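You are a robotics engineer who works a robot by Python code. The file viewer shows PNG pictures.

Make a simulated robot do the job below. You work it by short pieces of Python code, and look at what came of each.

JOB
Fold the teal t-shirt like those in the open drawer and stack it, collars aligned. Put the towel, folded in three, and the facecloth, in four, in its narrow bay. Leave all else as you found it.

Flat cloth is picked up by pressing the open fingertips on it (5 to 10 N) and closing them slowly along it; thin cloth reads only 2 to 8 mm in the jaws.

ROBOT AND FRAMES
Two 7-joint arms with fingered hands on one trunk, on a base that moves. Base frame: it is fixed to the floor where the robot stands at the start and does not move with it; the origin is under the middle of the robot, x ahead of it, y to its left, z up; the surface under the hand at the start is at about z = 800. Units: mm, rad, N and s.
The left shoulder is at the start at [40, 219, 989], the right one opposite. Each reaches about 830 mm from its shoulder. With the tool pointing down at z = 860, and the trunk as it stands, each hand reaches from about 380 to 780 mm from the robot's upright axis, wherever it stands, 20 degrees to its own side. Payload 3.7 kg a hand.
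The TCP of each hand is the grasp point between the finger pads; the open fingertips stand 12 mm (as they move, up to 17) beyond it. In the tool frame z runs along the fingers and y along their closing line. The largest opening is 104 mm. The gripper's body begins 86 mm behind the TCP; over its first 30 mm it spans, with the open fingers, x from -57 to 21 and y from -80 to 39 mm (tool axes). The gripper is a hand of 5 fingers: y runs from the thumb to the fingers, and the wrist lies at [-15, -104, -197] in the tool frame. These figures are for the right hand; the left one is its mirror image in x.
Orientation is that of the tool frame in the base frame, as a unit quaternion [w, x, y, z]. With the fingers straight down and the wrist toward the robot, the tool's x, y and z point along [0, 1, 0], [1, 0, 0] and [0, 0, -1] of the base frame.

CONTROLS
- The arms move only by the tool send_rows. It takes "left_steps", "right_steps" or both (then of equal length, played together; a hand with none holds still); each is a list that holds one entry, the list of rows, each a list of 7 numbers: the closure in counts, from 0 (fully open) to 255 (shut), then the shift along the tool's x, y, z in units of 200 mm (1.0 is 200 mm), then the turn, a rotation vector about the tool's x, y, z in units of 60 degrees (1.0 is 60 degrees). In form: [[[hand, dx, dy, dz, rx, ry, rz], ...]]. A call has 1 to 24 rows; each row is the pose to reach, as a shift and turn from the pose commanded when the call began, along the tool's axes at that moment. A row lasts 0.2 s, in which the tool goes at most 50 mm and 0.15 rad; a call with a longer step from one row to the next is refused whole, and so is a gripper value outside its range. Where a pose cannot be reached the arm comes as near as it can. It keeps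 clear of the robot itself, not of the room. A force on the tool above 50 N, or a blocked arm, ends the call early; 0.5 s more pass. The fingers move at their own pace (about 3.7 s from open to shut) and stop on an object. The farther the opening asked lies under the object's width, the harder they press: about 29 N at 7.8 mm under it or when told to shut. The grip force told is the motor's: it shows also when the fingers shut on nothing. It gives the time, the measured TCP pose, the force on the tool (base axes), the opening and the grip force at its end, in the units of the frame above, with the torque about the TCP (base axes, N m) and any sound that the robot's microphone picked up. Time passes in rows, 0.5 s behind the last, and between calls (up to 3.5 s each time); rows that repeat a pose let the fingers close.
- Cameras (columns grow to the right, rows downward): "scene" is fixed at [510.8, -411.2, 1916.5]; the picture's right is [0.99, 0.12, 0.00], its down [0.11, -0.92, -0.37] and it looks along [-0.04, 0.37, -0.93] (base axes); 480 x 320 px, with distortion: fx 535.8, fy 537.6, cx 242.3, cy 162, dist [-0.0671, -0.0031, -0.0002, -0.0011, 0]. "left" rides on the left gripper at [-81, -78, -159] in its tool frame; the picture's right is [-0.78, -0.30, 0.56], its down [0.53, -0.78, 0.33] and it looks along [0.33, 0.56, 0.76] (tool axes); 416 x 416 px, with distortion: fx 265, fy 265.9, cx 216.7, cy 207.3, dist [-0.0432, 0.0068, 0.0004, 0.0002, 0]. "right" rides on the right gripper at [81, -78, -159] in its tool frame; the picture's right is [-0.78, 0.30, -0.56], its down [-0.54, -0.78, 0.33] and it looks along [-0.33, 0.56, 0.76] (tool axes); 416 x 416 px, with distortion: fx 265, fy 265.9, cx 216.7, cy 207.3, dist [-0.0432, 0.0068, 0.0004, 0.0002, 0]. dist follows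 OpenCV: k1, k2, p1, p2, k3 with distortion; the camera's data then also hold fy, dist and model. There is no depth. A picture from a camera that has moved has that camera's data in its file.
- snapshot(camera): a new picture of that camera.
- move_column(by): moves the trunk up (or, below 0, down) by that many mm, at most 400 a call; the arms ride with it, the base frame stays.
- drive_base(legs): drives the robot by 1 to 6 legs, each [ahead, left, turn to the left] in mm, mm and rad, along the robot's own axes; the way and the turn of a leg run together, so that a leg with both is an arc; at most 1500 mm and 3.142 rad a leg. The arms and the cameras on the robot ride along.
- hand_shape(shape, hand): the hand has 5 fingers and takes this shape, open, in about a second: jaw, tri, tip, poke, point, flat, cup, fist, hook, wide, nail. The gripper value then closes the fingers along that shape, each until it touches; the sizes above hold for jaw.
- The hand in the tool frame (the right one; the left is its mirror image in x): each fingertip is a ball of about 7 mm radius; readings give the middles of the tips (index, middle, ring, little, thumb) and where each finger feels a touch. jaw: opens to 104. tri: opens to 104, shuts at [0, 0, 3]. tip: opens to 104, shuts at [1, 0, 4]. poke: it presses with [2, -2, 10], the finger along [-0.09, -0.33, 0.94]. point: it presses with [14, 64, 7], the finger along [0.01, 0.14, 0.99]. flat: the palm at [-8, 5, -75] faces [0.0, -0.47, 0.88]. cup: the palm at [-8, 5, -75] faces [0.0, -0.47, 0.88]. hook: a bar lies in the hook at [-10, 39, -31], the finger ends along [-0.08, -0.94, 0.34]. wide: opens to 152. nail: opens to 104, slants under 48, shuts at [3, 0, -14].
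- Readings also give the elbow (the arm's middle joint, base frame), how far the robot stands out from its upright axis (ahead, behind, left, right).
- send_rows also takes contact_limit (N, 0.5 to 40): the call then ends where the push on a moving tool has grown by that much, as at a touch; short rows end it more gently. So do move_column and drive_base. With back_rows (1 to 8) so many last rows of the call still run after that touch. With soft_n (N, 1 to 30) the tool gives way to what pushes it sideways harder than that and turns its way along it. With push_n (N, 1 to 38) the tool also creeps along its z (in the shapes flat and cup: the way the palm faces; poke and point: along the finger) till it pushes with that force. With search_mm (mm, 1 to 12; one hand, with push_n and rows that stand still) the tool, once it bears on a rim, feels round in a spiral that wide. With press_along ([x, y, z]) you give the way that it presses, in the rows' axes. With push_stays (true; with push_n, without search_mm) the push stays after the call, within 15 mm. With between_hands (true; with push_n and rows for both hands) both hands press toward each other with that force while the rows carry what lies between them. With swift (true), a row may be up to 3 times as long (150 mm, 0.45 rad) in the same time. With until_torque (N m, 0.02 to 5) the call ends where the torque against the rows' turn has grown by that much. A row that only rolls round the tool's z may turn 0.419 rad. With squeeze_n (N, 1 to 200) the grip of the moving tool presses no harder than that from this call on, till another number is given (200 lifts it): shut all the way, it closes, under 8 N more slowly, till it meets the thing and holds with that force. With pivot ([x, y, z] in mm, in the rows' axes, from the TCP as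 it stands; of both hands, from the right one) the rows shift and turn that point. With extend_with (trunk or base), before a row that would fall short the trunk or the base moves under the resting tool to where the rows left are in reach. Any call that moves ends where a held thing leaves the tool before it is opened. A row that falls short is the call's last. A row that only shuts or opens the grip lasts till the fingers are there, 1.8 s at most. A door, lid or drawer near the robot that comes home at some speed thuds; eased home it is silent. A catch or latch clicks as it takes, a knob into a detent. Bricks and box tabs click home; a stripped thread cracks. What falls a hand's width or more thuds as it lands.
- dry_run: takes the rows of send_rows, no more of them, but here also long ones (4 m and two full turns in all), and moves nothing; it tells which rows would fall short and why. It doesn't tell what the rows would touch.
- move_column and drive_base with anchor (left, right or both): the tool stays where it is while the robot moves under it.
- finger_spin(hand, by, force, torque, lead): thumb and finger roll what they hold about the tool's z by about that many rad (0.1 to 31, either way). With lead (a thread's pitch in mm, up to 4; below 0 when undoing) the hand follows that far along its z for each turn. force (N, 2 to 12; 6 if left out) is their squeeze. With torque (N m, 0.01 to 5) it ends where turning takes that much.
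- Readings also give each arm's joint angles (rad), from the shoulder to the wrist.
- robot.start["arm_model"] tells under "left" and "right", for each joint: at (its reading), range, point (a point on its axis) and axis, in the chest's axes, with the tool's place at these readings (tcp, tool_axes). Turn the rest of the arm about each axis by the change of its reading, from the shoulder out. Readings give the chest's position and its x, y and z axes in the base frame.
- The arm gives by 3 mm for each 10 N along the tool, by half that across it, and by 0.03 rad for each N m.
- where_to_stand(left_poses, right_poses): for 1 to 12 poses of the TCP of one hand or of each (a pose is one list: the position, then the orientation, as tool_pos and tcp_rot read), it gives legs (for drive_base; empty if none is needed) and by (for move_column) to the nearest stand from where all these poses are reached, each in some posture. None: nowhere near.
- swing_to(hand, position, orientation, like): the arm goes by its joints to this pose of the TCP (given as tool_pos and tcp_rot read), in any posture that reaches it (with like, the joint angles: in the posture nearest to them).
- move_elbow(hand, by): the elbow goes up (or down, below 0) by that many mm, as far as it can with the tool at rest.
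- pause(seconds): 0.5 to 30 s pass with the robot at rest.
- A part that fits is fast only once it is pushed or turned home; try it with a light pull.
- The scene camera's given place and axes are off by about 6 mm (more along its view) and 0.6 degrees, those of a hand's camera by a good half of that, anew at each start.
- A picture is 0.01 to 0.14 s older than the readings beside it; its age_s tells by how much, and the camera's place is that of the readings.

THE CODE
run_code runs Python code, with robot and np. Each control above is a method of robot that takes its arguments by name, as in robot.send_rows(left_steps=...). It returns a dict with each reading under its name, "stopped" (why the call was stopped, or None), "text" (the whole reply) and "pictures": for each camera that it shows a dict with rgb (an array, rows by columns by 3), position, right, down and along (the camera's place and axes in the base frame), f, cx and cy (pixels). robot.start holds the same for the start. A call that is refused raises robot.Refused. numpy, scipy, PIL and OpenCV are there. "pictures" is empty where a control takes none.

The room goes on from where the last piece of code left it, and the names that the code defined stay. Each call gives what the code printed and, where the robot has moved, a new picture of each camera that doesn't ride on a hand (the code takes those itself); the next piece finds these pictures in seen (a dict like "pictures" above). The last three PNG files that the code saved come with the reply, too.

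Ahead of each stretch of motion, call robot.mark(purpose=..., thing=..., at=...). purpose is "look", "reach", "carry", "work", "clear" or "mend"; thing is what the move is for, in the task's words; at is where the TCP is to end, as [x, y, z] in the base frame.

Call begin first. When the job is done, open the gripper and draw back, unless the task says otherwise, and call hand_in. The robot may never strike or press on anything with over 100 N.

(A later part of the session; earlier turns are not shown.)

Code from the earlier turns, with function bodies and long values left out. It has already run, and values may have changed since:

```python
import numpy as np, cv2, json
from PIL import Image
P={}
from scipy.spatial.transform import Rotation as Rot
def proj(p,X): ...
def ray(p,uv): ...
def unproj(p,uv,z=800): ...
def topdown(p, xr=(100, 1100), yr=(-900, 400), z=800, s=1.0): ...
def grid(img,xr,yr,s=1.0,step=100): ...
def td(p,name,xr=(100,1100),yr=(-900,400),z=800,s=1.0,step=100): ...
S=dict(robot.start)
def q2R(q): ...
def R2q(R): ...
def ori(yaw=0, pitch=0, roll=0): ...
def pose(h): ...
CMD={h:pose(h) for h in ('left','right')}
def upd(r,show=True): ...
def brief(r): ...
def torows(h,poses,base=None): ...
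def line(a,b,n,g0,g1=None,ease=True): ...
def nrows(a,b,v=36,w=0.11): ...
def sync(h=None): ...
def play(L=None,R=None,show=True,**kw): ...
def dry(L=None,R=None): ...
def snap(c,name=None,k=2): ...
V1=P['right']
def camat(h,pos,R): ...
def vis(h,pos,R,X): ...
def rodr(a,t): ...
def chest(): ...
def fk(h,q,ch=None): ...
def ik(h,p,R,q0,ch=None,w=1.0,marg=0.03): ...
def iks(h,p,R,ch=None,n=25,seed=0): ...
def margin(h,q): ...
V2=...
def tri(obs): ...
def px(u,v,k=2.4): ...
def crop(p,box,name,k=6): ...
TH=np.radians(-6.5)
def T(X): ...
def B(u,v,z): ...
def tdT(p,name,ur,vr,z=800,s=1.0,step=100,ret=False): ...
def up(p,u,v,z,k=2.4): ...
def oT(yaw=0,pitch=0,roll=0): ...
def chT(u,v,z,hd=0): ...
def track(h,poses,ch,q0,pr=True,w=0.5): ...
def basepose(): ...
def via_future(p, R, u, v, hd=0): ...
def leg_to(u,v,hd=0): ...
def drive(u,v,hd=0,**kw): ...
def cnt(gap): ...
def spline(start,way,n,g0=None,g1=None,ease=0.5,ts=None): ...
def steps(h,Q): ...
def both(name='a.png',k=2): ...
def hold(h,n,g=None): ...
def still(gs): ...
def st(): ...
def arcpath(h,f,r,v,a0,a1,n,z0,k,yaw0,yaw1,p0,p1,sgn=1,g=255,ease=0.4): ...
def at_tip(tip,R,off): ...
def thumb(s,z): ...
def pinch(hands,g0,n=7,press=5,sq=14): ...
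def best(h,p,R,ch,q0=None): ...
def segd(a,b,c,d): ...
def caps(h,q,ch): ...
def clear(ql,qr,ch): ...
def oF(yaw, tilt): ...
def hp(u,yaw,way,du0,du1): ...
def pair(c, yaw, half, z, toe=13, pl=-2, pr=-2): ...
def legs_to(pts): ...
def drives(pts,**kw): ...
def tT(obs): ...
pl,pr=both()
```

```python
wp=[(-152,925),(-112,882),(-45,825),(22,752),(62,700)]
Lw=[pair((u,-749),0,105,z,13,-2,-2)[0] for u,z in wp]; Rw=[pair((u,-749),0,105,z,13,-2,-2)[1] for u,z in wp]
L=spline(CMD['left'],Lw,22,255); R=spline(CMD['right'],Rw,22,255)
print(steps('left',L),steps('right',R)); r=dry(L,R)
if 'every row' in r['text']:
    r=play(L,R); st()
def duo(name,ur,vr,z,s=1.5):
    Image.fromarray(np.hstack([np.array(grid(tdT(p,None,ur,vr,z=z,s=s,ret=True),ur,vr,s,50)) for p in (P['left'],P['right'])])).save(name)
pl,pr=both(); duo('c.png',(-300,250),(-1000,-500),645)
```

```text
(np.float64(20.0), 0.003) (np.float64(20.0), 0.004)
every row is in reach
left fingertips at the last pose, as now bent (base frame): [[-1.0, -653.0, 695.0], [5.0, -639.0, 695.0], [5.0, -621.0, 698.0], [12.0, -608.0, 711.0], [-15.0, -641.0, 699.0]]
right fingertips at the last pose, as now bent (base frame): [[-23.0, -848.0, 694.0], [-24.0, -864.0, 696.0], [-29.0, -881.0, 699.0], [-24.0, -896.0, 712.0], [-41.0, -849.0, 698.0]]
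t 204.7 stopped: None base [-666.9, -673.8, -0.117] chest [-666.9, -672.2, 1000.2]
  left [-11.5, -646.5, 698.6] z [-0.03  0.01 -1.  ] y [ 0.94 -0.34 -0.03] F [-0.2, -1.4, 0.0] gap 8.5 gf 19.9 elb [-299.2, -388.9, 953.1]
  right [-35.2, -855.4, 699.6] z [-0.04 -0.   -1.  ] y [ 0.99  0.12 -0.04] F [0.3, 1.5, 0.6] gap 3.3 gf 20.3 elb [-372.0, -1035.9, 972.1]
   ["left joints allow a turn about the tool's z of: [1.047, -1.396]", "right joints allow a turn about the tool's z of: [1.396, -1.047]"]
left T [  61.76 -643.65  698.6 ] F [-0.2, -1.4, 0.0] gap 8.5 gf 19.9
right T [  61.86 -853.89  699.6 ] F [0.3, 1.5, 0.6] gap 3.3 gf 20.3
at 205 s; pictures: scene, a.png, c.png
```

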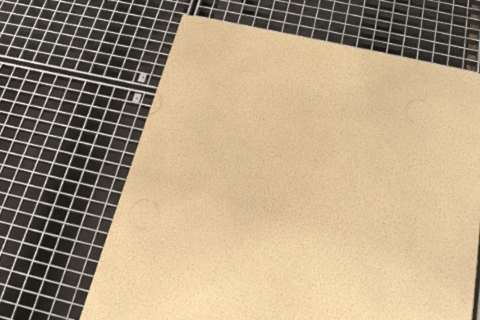

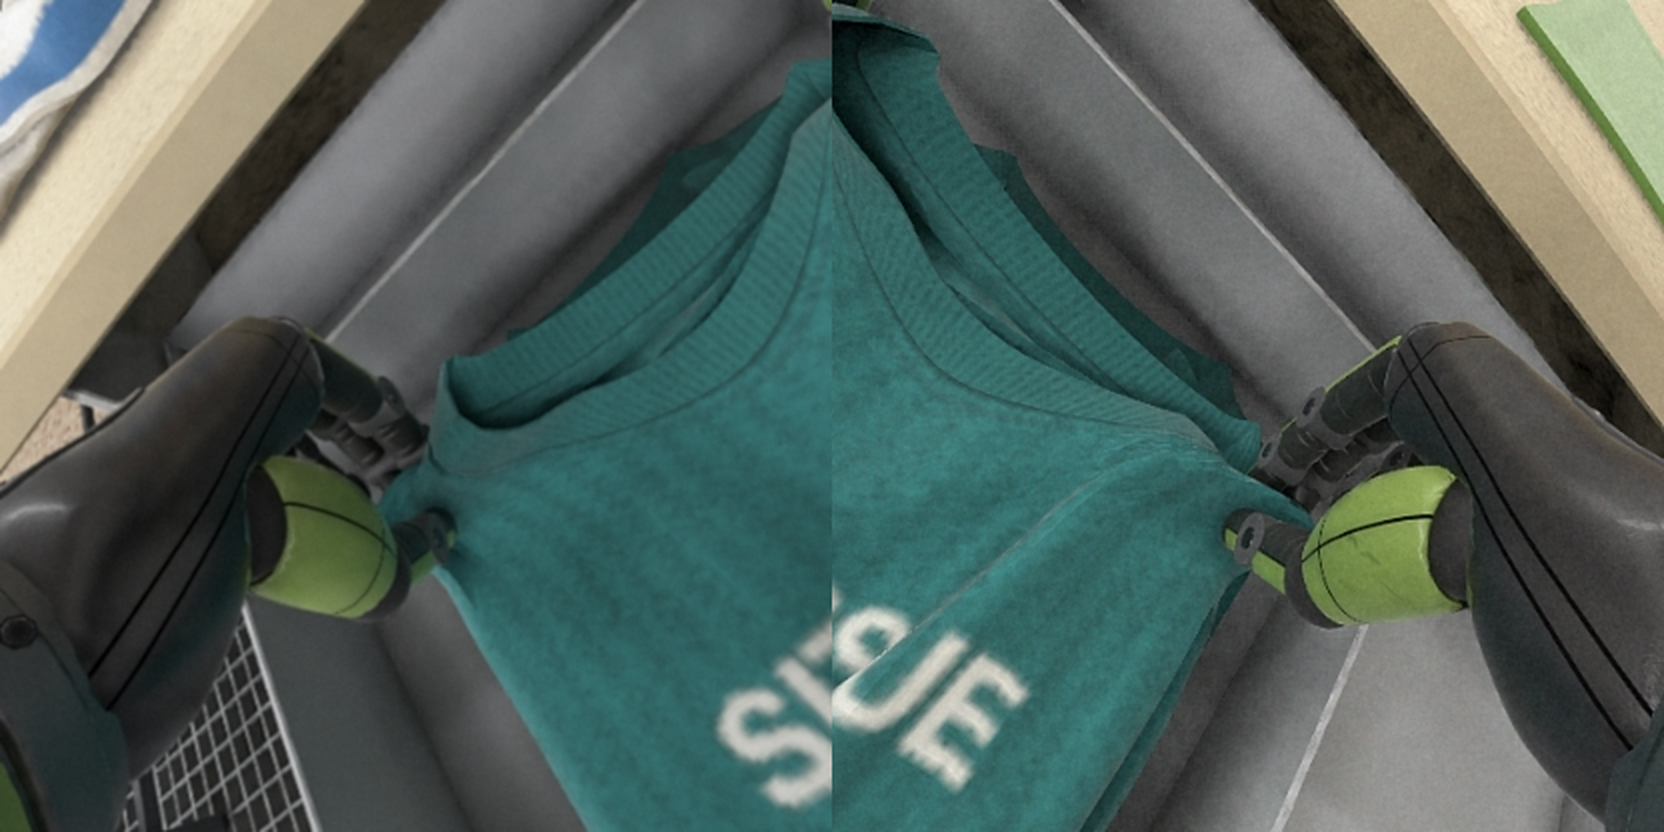

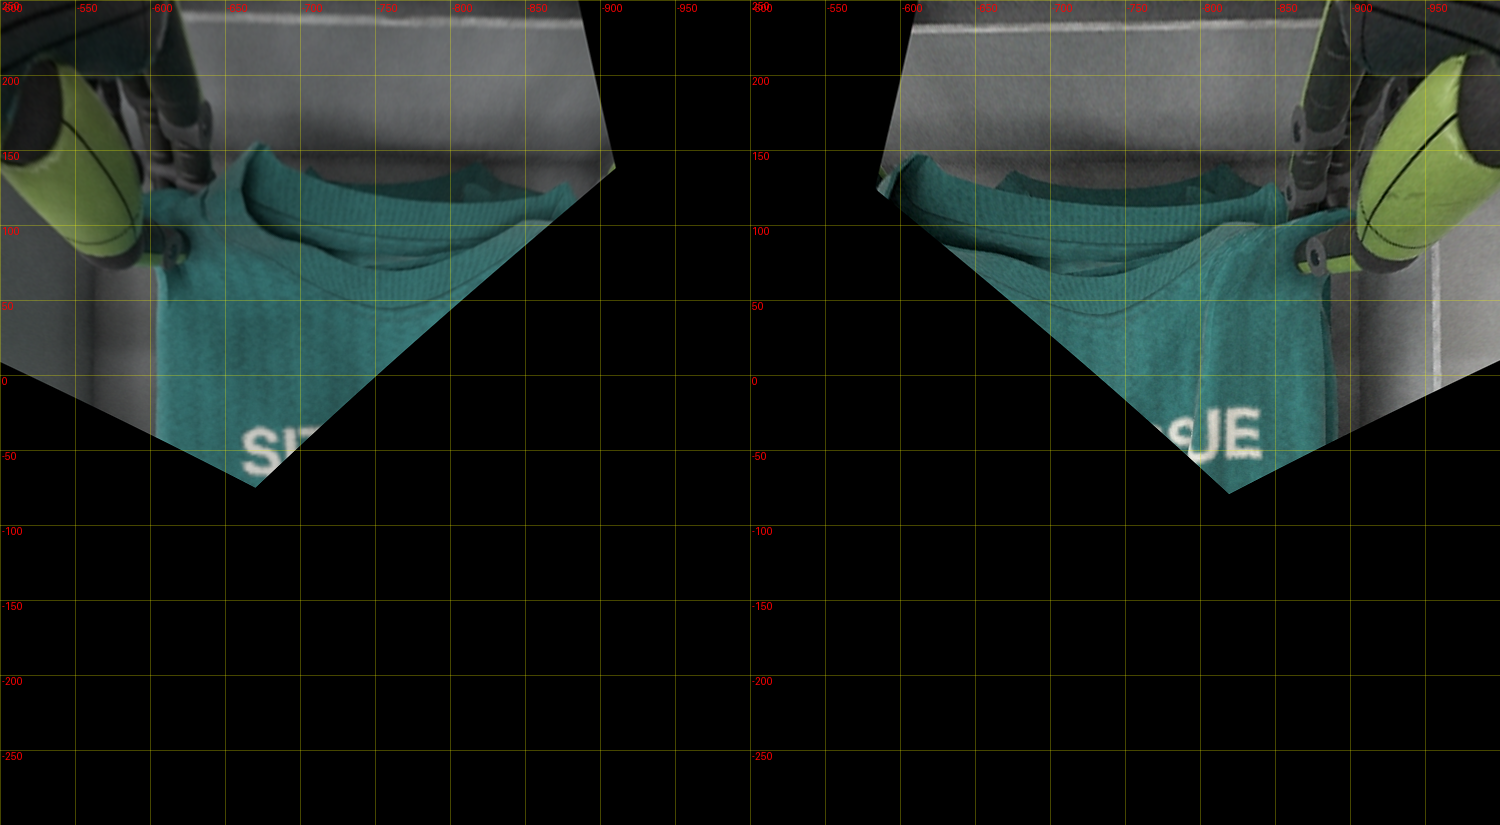

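```python
pl,pr=P['left'],P['right']
print('right tip',tT([(pl,px(672,152,2)),(pr,px(1232-832,370,2))]),tT([(pl,px(672,152,2)),(pr,px(1232-832,370,2)),(V2,px(122,625))]))
print('left tip',tT([(pl,px(510,331,2)),(pr,px(1014-832,153,2))]),tT([(pr,px(1014-832,153,2)),(V2,px(88,838))]))
a,b=pair((88,-749),0,104,664,13,-2,-2)
L=line(CMD['left'],a,7,255); R=line(CMD['right'],b,7,255)
r=play(L,R,contact_limit=5); st()
pl,pr=both(); duo('c.png',(-100,250),(-1000,-500),645)
```

```text
right tip (array([ 140.58, -818.67,  646.75]), [0.8, 0.8]) (array([ 154.23, -822.05,  630.33]), [5.1, 2.0, 4.1])
left tip (array([  92.26, -706.61,  704.45]), [0.2, 0.2]) (array([ 151.56, -668.44,  628.29]), [3.2, 3.2])
t 207.4 stopped: stopped in row 6 (right hand): the force on the tool changed by as much as was asked; the commanded pose now lies on the row's line, as far along as the tool got base [-666.9, -673.8, -0.117] chest [-667.3, -672.1, 1000.1]
  left [4.1, -648.1, 677.6] z [-0.04  0.02 -1.  ] y [ 0.94 -0.33 -0.04] F [0.2, -1.3, 0.7] gap 8.4 gf 20.3 elb [-297.0, -410.0, 941.0]
  right [-18.6, -855.4, 679.6] z [-0.03 -0.01 -1.  ] y [ 0.99  0.11 -0.03] F [-0.1, 1.3, 3.6] gap 3.4 gf 20.3 elb [-365.0, -1018.0, 957.1]
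   ["left joints allow a turn about the tool's z of: [0.698, -1.047]", "right joints allow a turn about the tool's z of: [1.222, -0.873]", "stopped in row 6 (right hand): the force on the tool changed by as much as was asked; the commanded pose now lies on the row's line, as far along as the tool got"]
left T [  77.44 -643.47  677.6 ] F [0.2, -1.3, 0.7] gap 8.4 gf 20.3
right T [  78.35 -852.01  679.6 ] F [-0.1, 1.3, 3.6] gap 3.4 gf 20.3
at 207 s; pictures: scene, a.png, c.png
```

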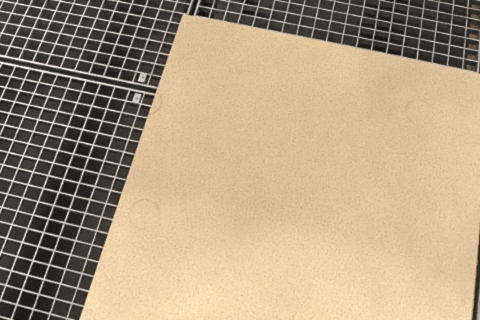

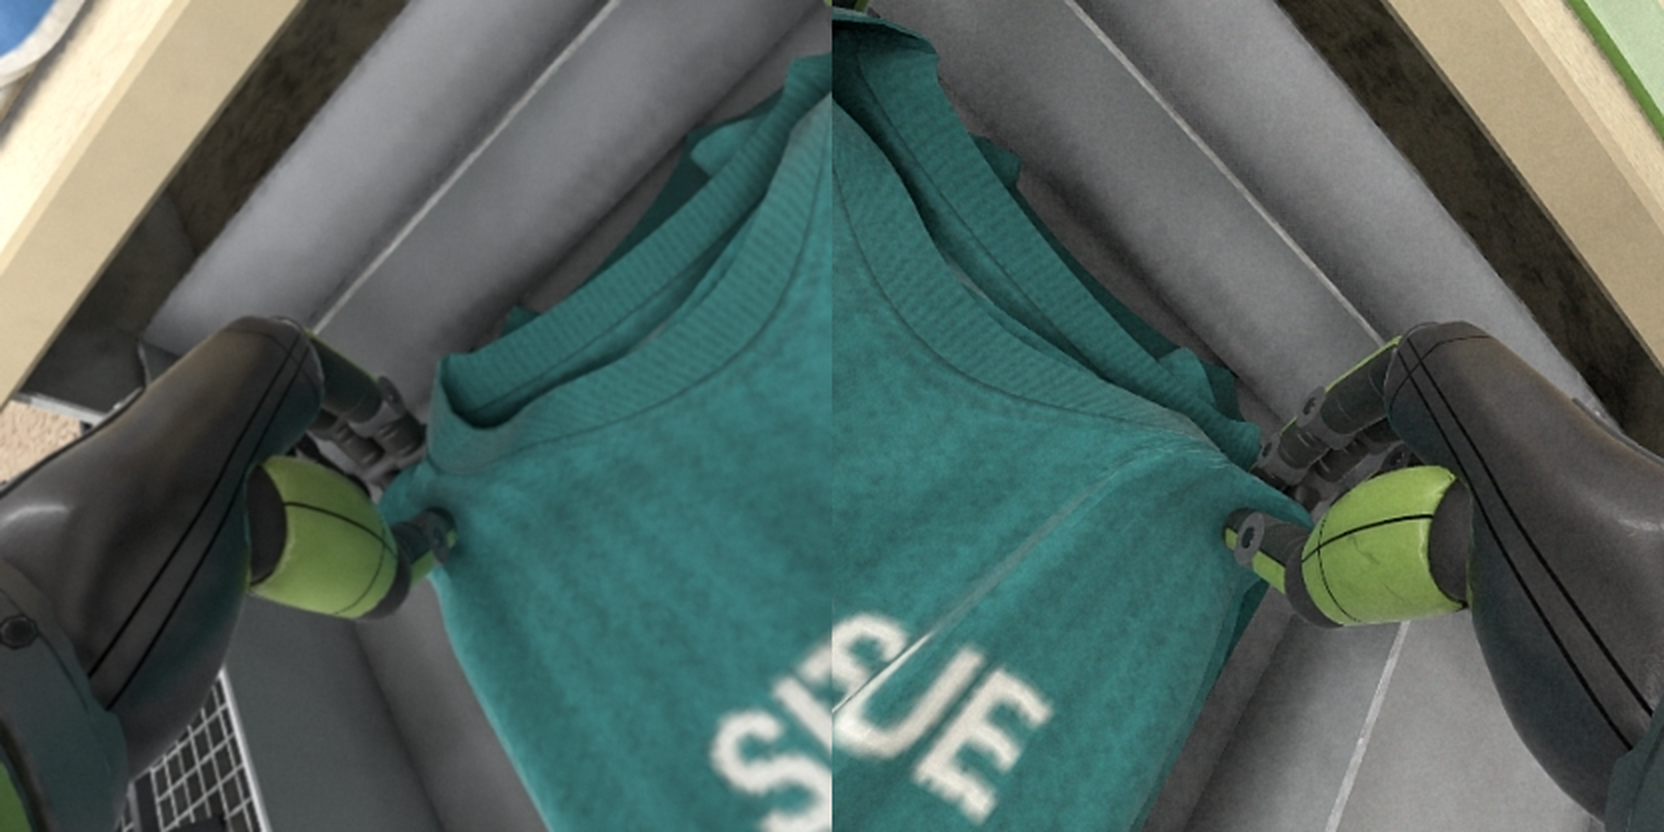

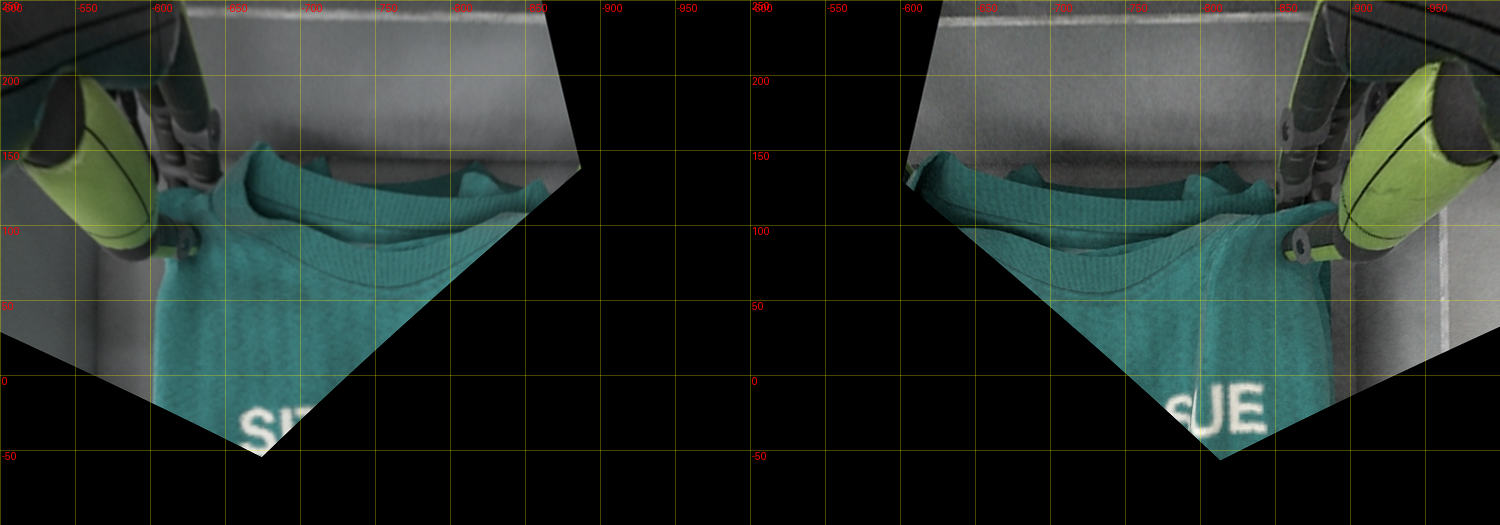

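```python
print(S['right_ft_torque'],S['left_ft_torque'])
robot.mark(purpose='clear',thing='teal t-shirt on the stack',at=[float(x) for x in B(98,-644,690)])
g=cnt(46)
a,b=pair((82,-748),0,104,681,13,-2,-2); a2,b2=pair((99,-748),0,102,684,13,-2,-2)
L=line(CMD['left'],a,2,255)+line(a,a2,8,225,g,ease=False); R=line(CMD['right'],b,2,255)+line(b,b2,8,230,g,ease=False)
r=play(L,R); st(); print(S['left_fingertips'],S['right_fingertips'])
pl,pr=both(); duo('c.png',(-100,250),(-1000,-500),672)
```

```text
[0.07, 0.11, 0.03] [-0.01, 0.04, -0.02]
t 210.5 stopped: None base [-666.9, -673.8, -0.117] chest [-666.8, -672.2, 1000.1]
  left [26.2, -652.5, 684.8] z [-0.03  0.01 -1.  ] y [ 0.94 -0.33 -0.03] F [-0.1, 0.1, 0.0] gap 45.4 gf 0.0 elb [-293.9, -430.9, 941.1]
  right [1.7, -856.2, 683.6] z [-0.03 -0.01 -1.  ] y [ 0.99  0.11 -0.03] F [0.3, -0.3, 0.7] gap 44.2 gf 0.1 elb [-357.9, -996.9, 954.0]
   ["left joints allow a turn about the tool's z of: [0.524, -0.873]", "right joints allow a turn about the tool's z of: [1.047, -0.524]"]
left T [  99.9  -645.34  684.8 ] F [-0.1, 0.1, 0.0] gap 45.4 gf 0.0
right T [  98.61 -850.5   683.6 ] F [0.3, -0.3, 0.7] gap 44.2 gf 0.1
[[-5.8, 30.0, 4.6], [11.3, 29.3, 3.9], [28.3, 29.9, 0.3], [43.2, 32.1, -12.5], [-0.5, -30.2, 3.9]] [[6.1, 30.6, 4.9], [-10.4, 30.5, 4.0], [-28.3, 30.6, 0.4], [-42.7, 32.1, -11.9], [0.4, -31.3, 2.2]]
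at 211 s; pictures: scene, a.png, c.png
```

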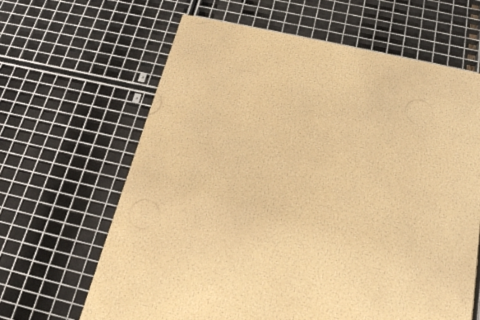

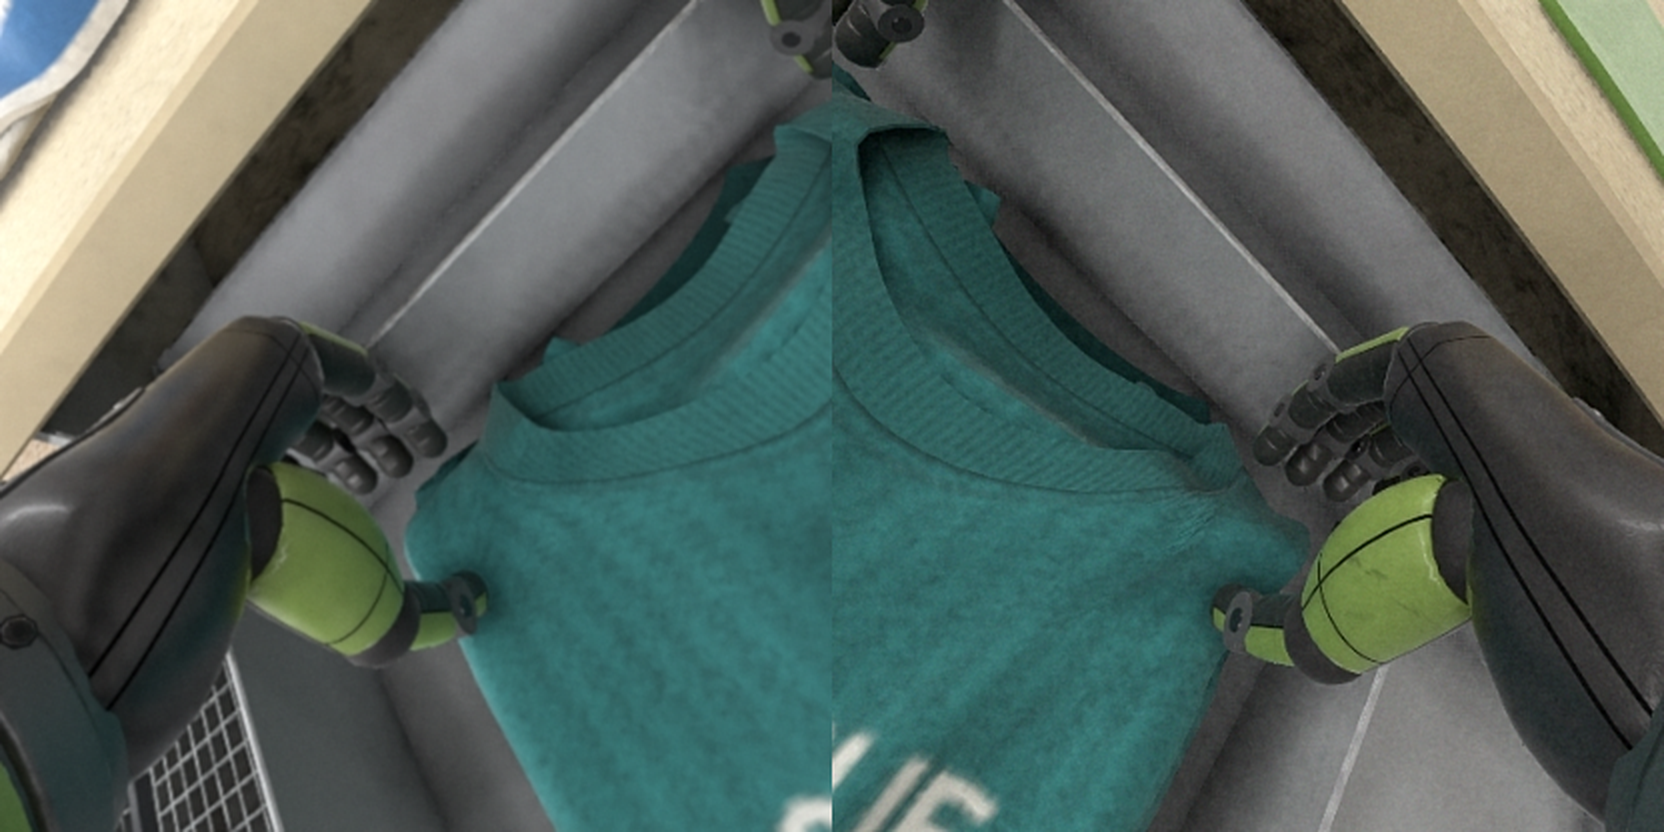

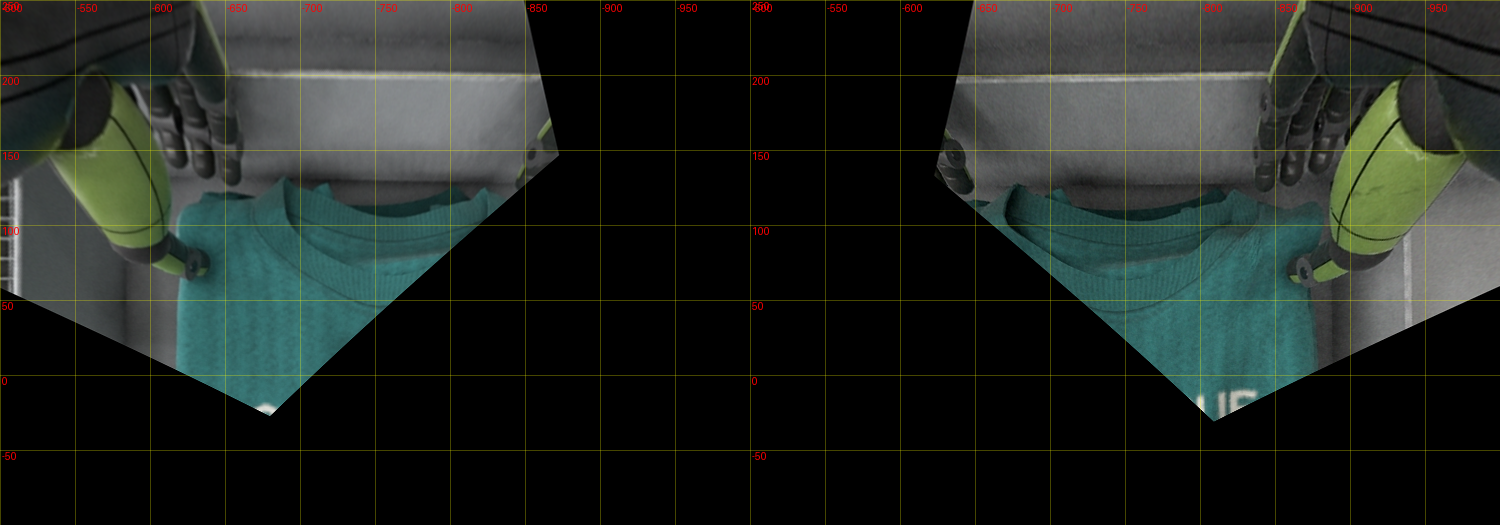

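```python
L=spline(CMD['left'],[(B(96,-645,725),oT(-13,-2)),(B(-130,-600,860),oT(-16,0))],13,g); R=spline(CMD['right'],[(B(96,-851,725),oT(13,-2)),(B(-130,-898,860),oT(16,0))],13,g)
r=play(L,R); st()
pl,pr=both(); duo('c.png',(-300,220),(-1000,-500),675,1.6)
```

```text
t 214.1 stopped: None base [-666.9, -673.8, -0.117] chest [-668.7, -672.1, 999.6]
  left [-198.6, -579.1, 859.2] z [ 0.  0. -1.] y [ 0.92 -0.38  0.  ] F [0.2, -0.1, 0.2] gap 45.4 gf 0.0 elb [-371.2, -245.0, 1027.1]
  right [-230.6, -878.8, 860.8] z [-0.01 -0.   -1.  ] y [ 0.99  0.17 -0.01] F [0.8, -0.3, 0.0] gap 44.2 gf 0.1 elb [-488.0, -1158.9, 1051.8]
   ["left joints allow a turn about the tool's z of: [3.665, -2.618]", "right joints allow a turn about the tool's z of: [2.618, -3.491]"]
left T [-131.77 -597.86  859.2 ] F [0.2, -0.1, 0.2] gap 45.4 gf 0.0
right T [-129.63 -899.26  860.8 ] F [0.8, -0.3, 0.0] gap 44.2 gf 0.1
at 214 s; pictures: scene, a.png, c.png
```

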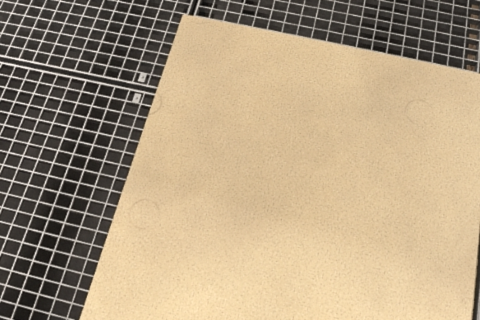

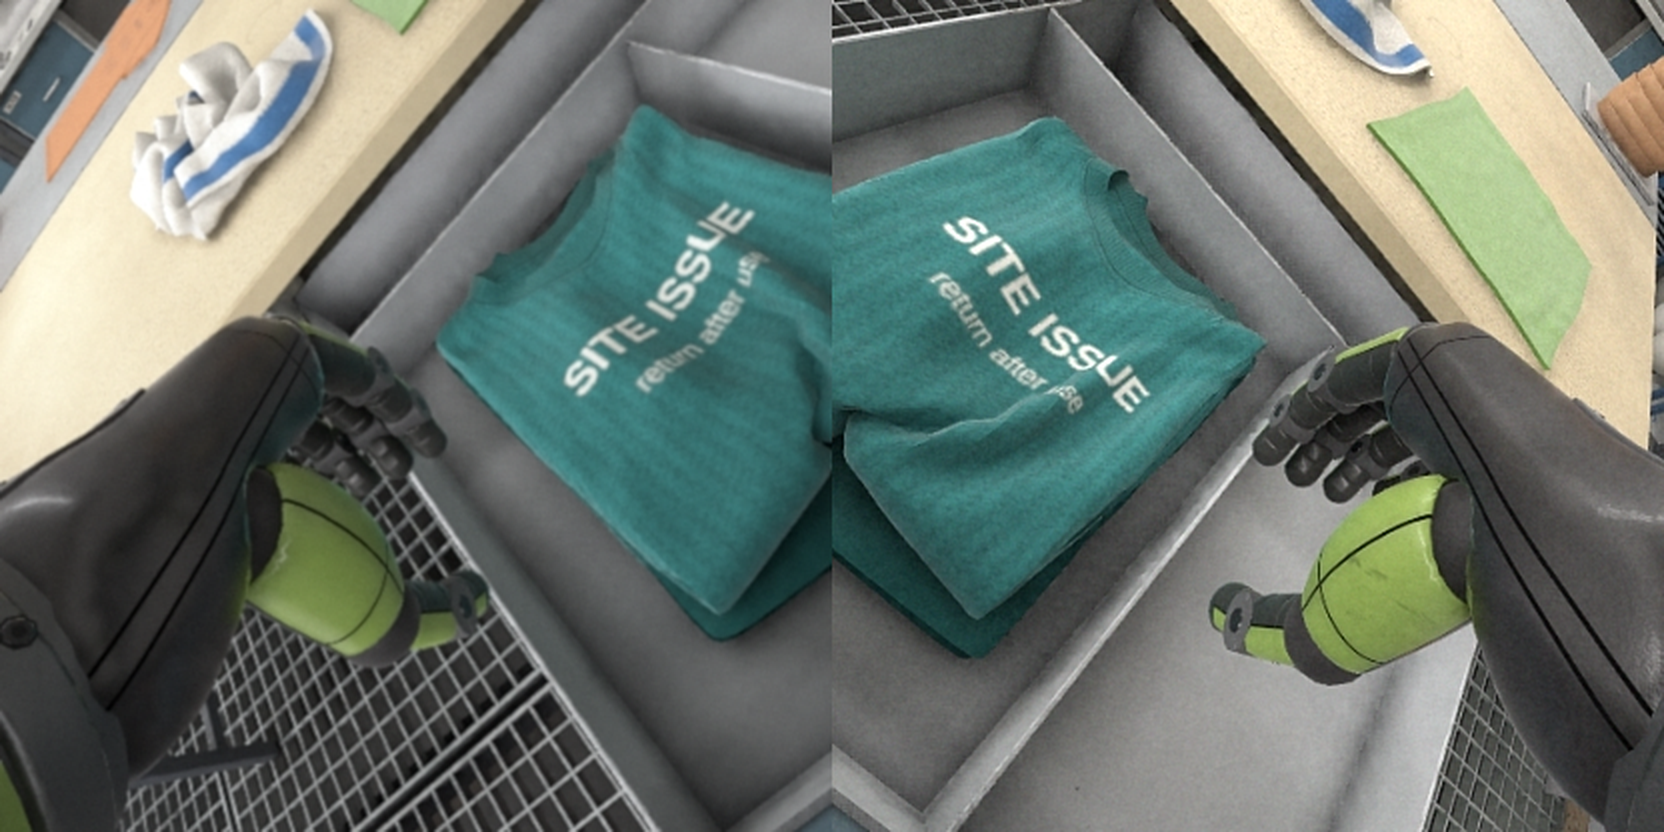

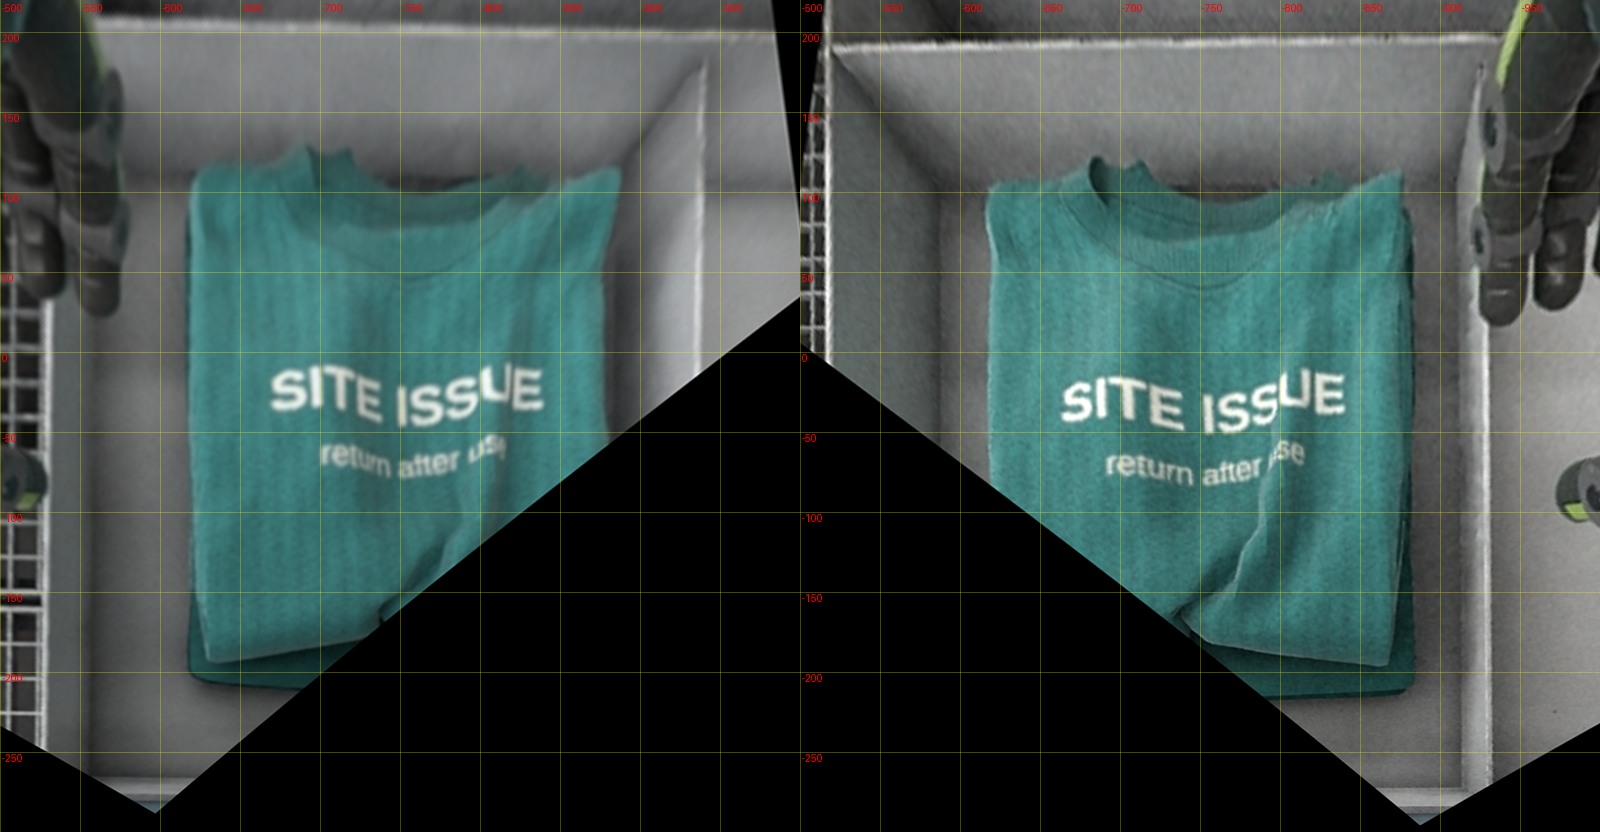

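```python
pl,pr=P['left'],P['right']
for nm,a,b in [('S',(580,378),(963,229)),('I',(662,310),(1045,322)),('r',(644,386),(934,276)),('pleat',(830,441),(845,412)),('colL',(498,253),(1122,170)),('shL',(455,307),(1056,117)),('shR',(643,104),(1266,342)),('neck',(580,268),(1150,283))]:
    print(nm,tT([(pl,px(*a,2)),(pr,px(b[0]-832,b[1],2))]))
crop(pr,(0,40,240,350),'a.png',4); crop(pl,(200,30,416,340),'b.png',4)
```

```text
S (array([ -37.6 , -678.53,  690.24]), [3.3, 3.3])
I (array([ -32.61, -752.83,  669.59]), [0.6, 0.6])
r (array([ -77.87, -699.79,  695.2 ]), [2.7, 2.7])
pleat (array([-167.88, -738.06,  683.94]), [1.3, 1.3])
colL (array([  64.78, -707.65,  731.65]), [1.5, 1.5])
shL (array([  49.58, -657.17,  738.05]), [5.1, 5.1])
shR (array([  91.46, -873.04,  696.5 ]), [0.1, 0.1])
neck (array([  99.5 , -762.49,  615.56]), [5.8, 5.8])
at 214 s; pictures: a.png, b.png
```

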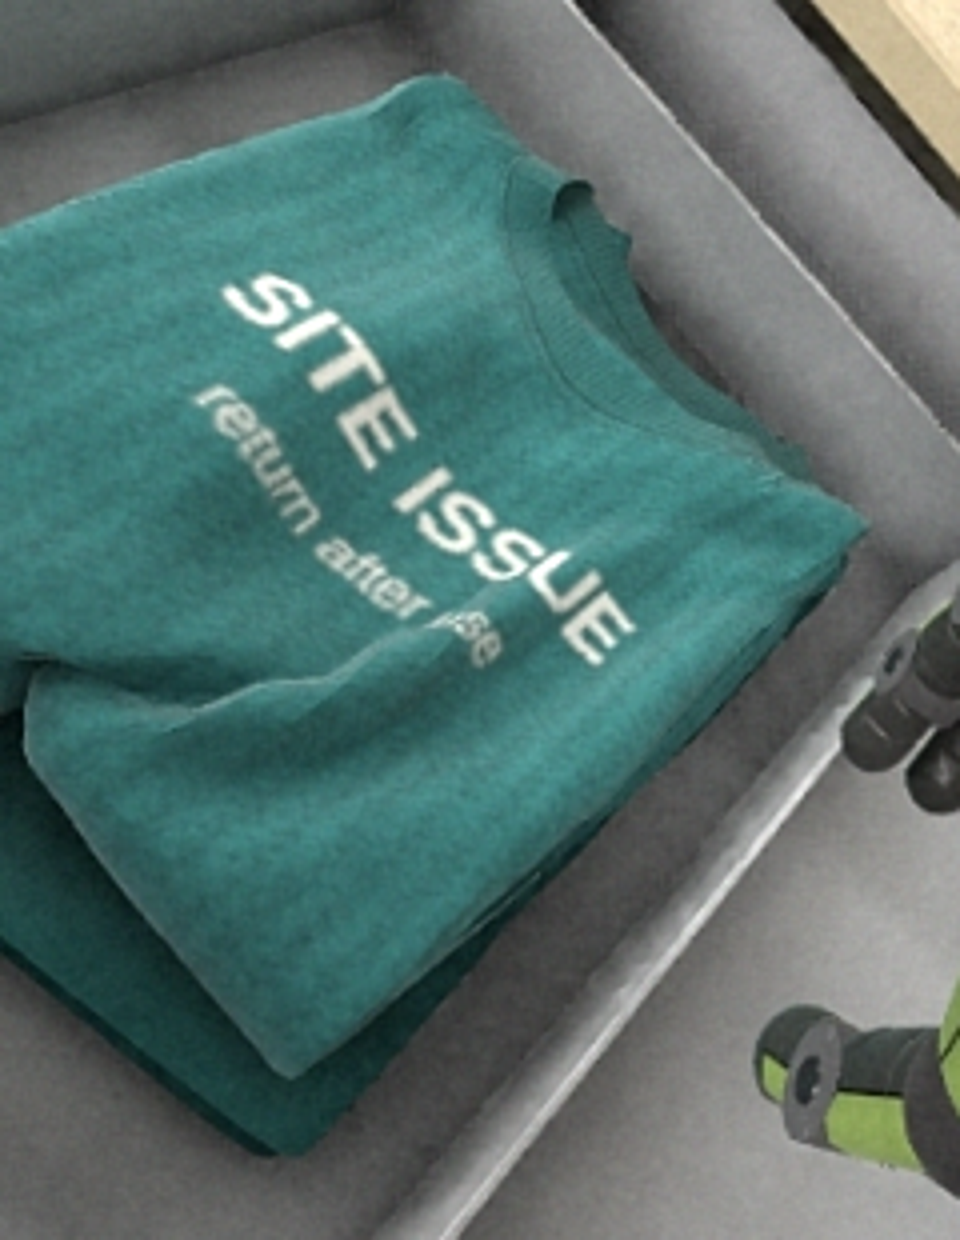

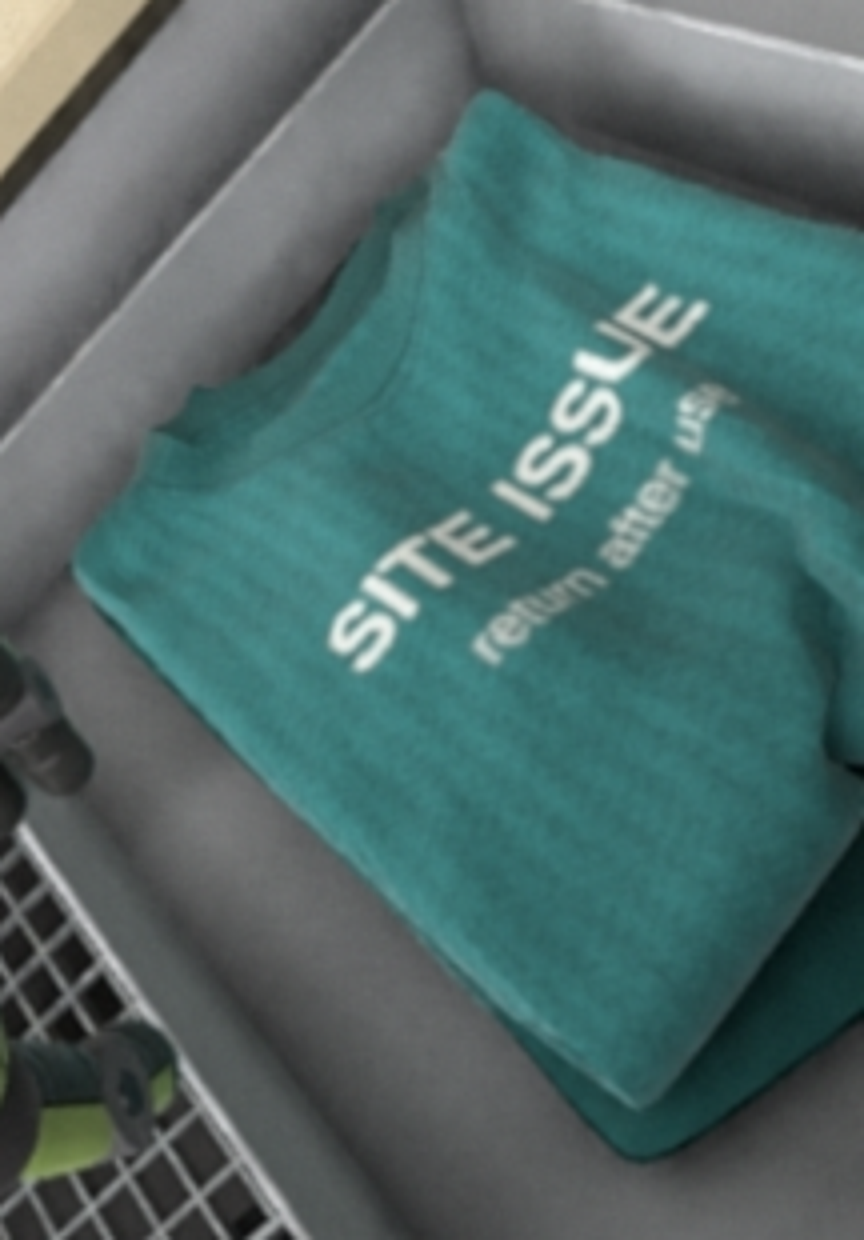

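```python
robot.mark(purpose='work',thing='teal t-shirt on the stack: smooth out the pleat',at=[float(x) for x in B(-184,-644,678)])
g=cnt(15)
L=line(CMD['left'],(B(-163,-657,688),oT(-33,0)),9,cnt(46),g); R=line(CMD['right'],(B(-166,-842,688),oT(33,0)),9,cnt(46),g)
r=dry(L,R)
if 'every row' in r['text']:
    r=play(L,R,show=False); st()
    r=upd(robot.send_rows(left_steps=still([g]*10),right_steps=still([g]*10),push_n=2.5),False); sync(); st()
pl,pr=both()
```

```text
every row is in reach
left fingertips at the last pose, as now bent (base frame): [[-216.0, -659.0, 684.0], [-205.0, -646.0, 684.0], [-194.0, -633.0, 688.0], [-183.0, -623.0, 700.0], [-258.0, -616.0, 685.0]]
right fingertips at the last pose, as now bent (base frame): [[-235.0, -799.0, 684.0], [-228.0, -814.0, 684.0], [-220.0, -829.0, 688.0], [-212.0, -842.0, 700.0], [-287.0, -832.0, 685.0]]
left T [-162.96 -657.07  688.  ] F [0.2, 0.2, 0.3] gap 14.5 gf 9.7
right T [-165.73 -841.27  687.9 ] F [0.2, -0.2, 0.7] gap 16.5 gf 15.2
left T [-162.87 -657.06  688.4 ] F [0.2, 0.2, 0.4] gap 13.9 gf 0.0
right T [-165.7  -841.57  688.3 ] F [0.3, -0.1, 0.7] gap 15.0 gf 0.1
at 218 s; pictures: scene, a.png
```

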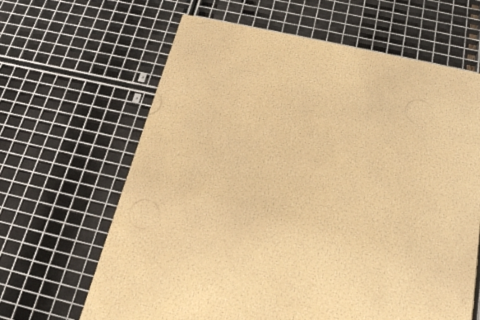

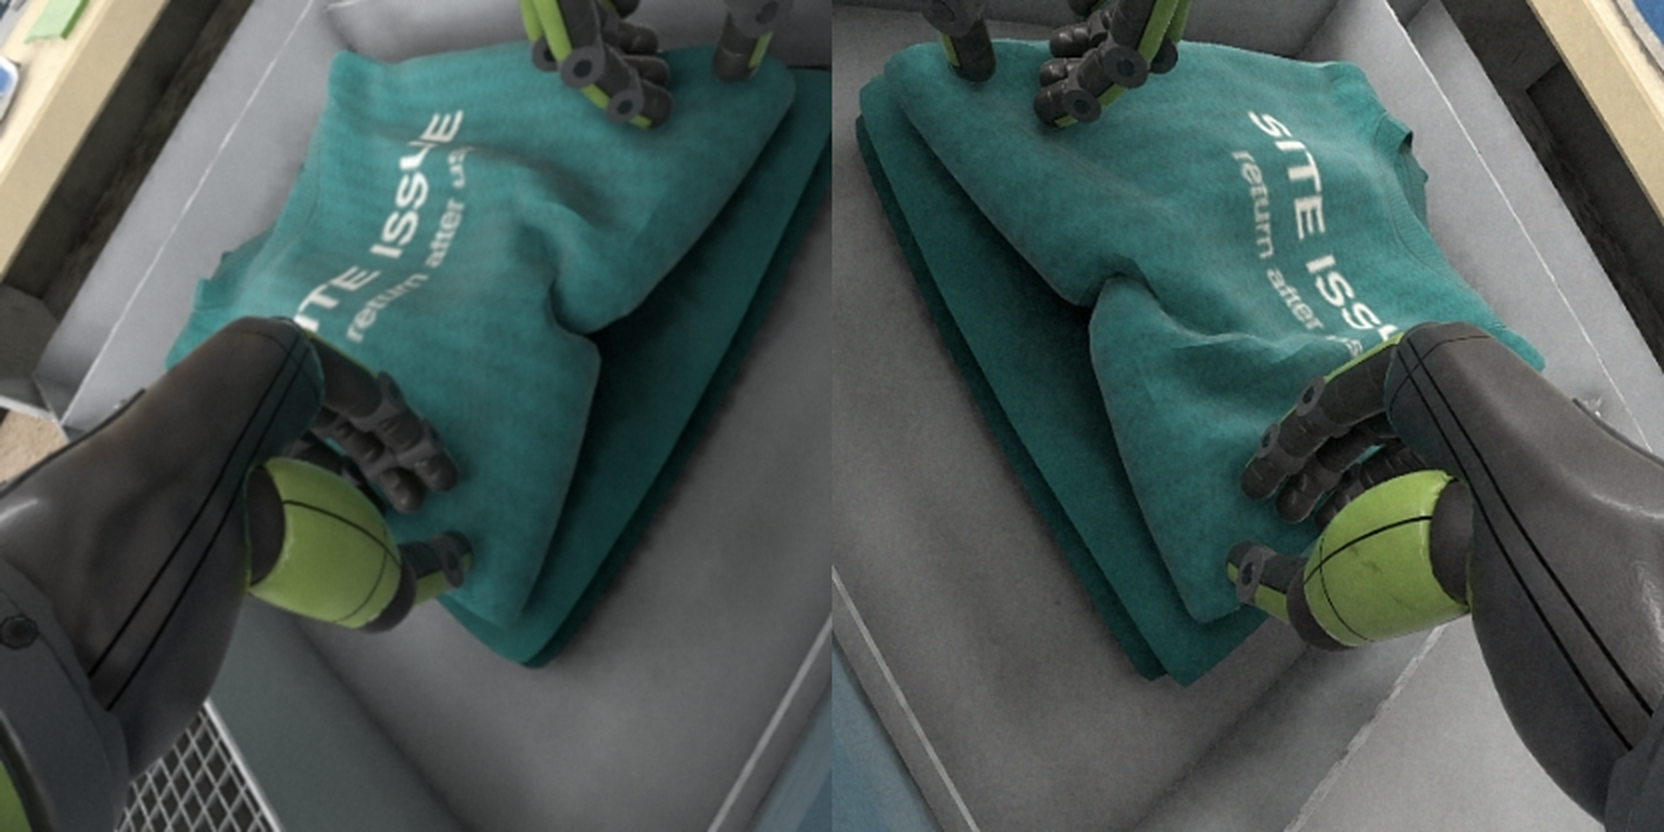

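```python
print(r['stopped'])
r=upd(robot.send_rows(left_steps=still([g]*10),right_steps=still([g]*10),push_n=2.5),False); sync(); print(r['stopped']); st()
if not r['stopped']:
    zl,zr=S['left_tool_pos'][2],S['right_tool_pos'][2]
    L=line(CMD['left'],(B(-182,-644,zl),oT(-33,0)),8,g); R=line(CMD['right'],(B(-185,-857,zr),oT(33,0)),8,g)
    r=play(L,R,push_n=2.5); st()
pl,pr=both(); duo('c.png',(-300,220),(-1000,-500),675,1.6)
```

```text
stopped in row 1 (left hand): the held thing left the tool; the commanded pose is now the measured one
None
left T [-163.37 -657.02  680.2 ] F [0.3, 0.0, 0.7] gap 13.9 gf 0.1
right T [-165.88 -841.69  682.8 ] F [0.6, -0.4, 1.0] gap 15.0 gf 0.0
t 226.2 stopped: None base [-666.8, -673.8, -0.117] chest [-668.6, -671.9, 1000.6]
  left [-252.7, -619.7, 676.2] z [-0. -0. -1.] y [ 0.77 -0.64 -0.  ] F [0.6, -0.6, 1.4] gap 14.5 gf 0.0 elb [-367.9, -256.9, 936.1]
  right [-280.9, -829.9, 680.1] z [-0.  0. -1.] y [0.89 0.45 0.  ] F [1.2, 0.1, 1.6] gap 15.1 gf 0.1 elb [-472.9, -1152.0, 960.8]
   ["left joints allow a turn about the tool's z of: [3.665, -2.094]", "right joints allow a turn about the tool's z of: [2.094, -0.524]"]
left T [-180.92 -644.32  676.2 ] F [0.6, -0.6, 1.4] gap 14.5 gf 0.0
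right T [-185.15 -856.36  680.1 ] F [1.2, 0.1, 1.6] gap 15.1 gf 0.1
at 227 s; pictures: scene, a.png, c.png
```

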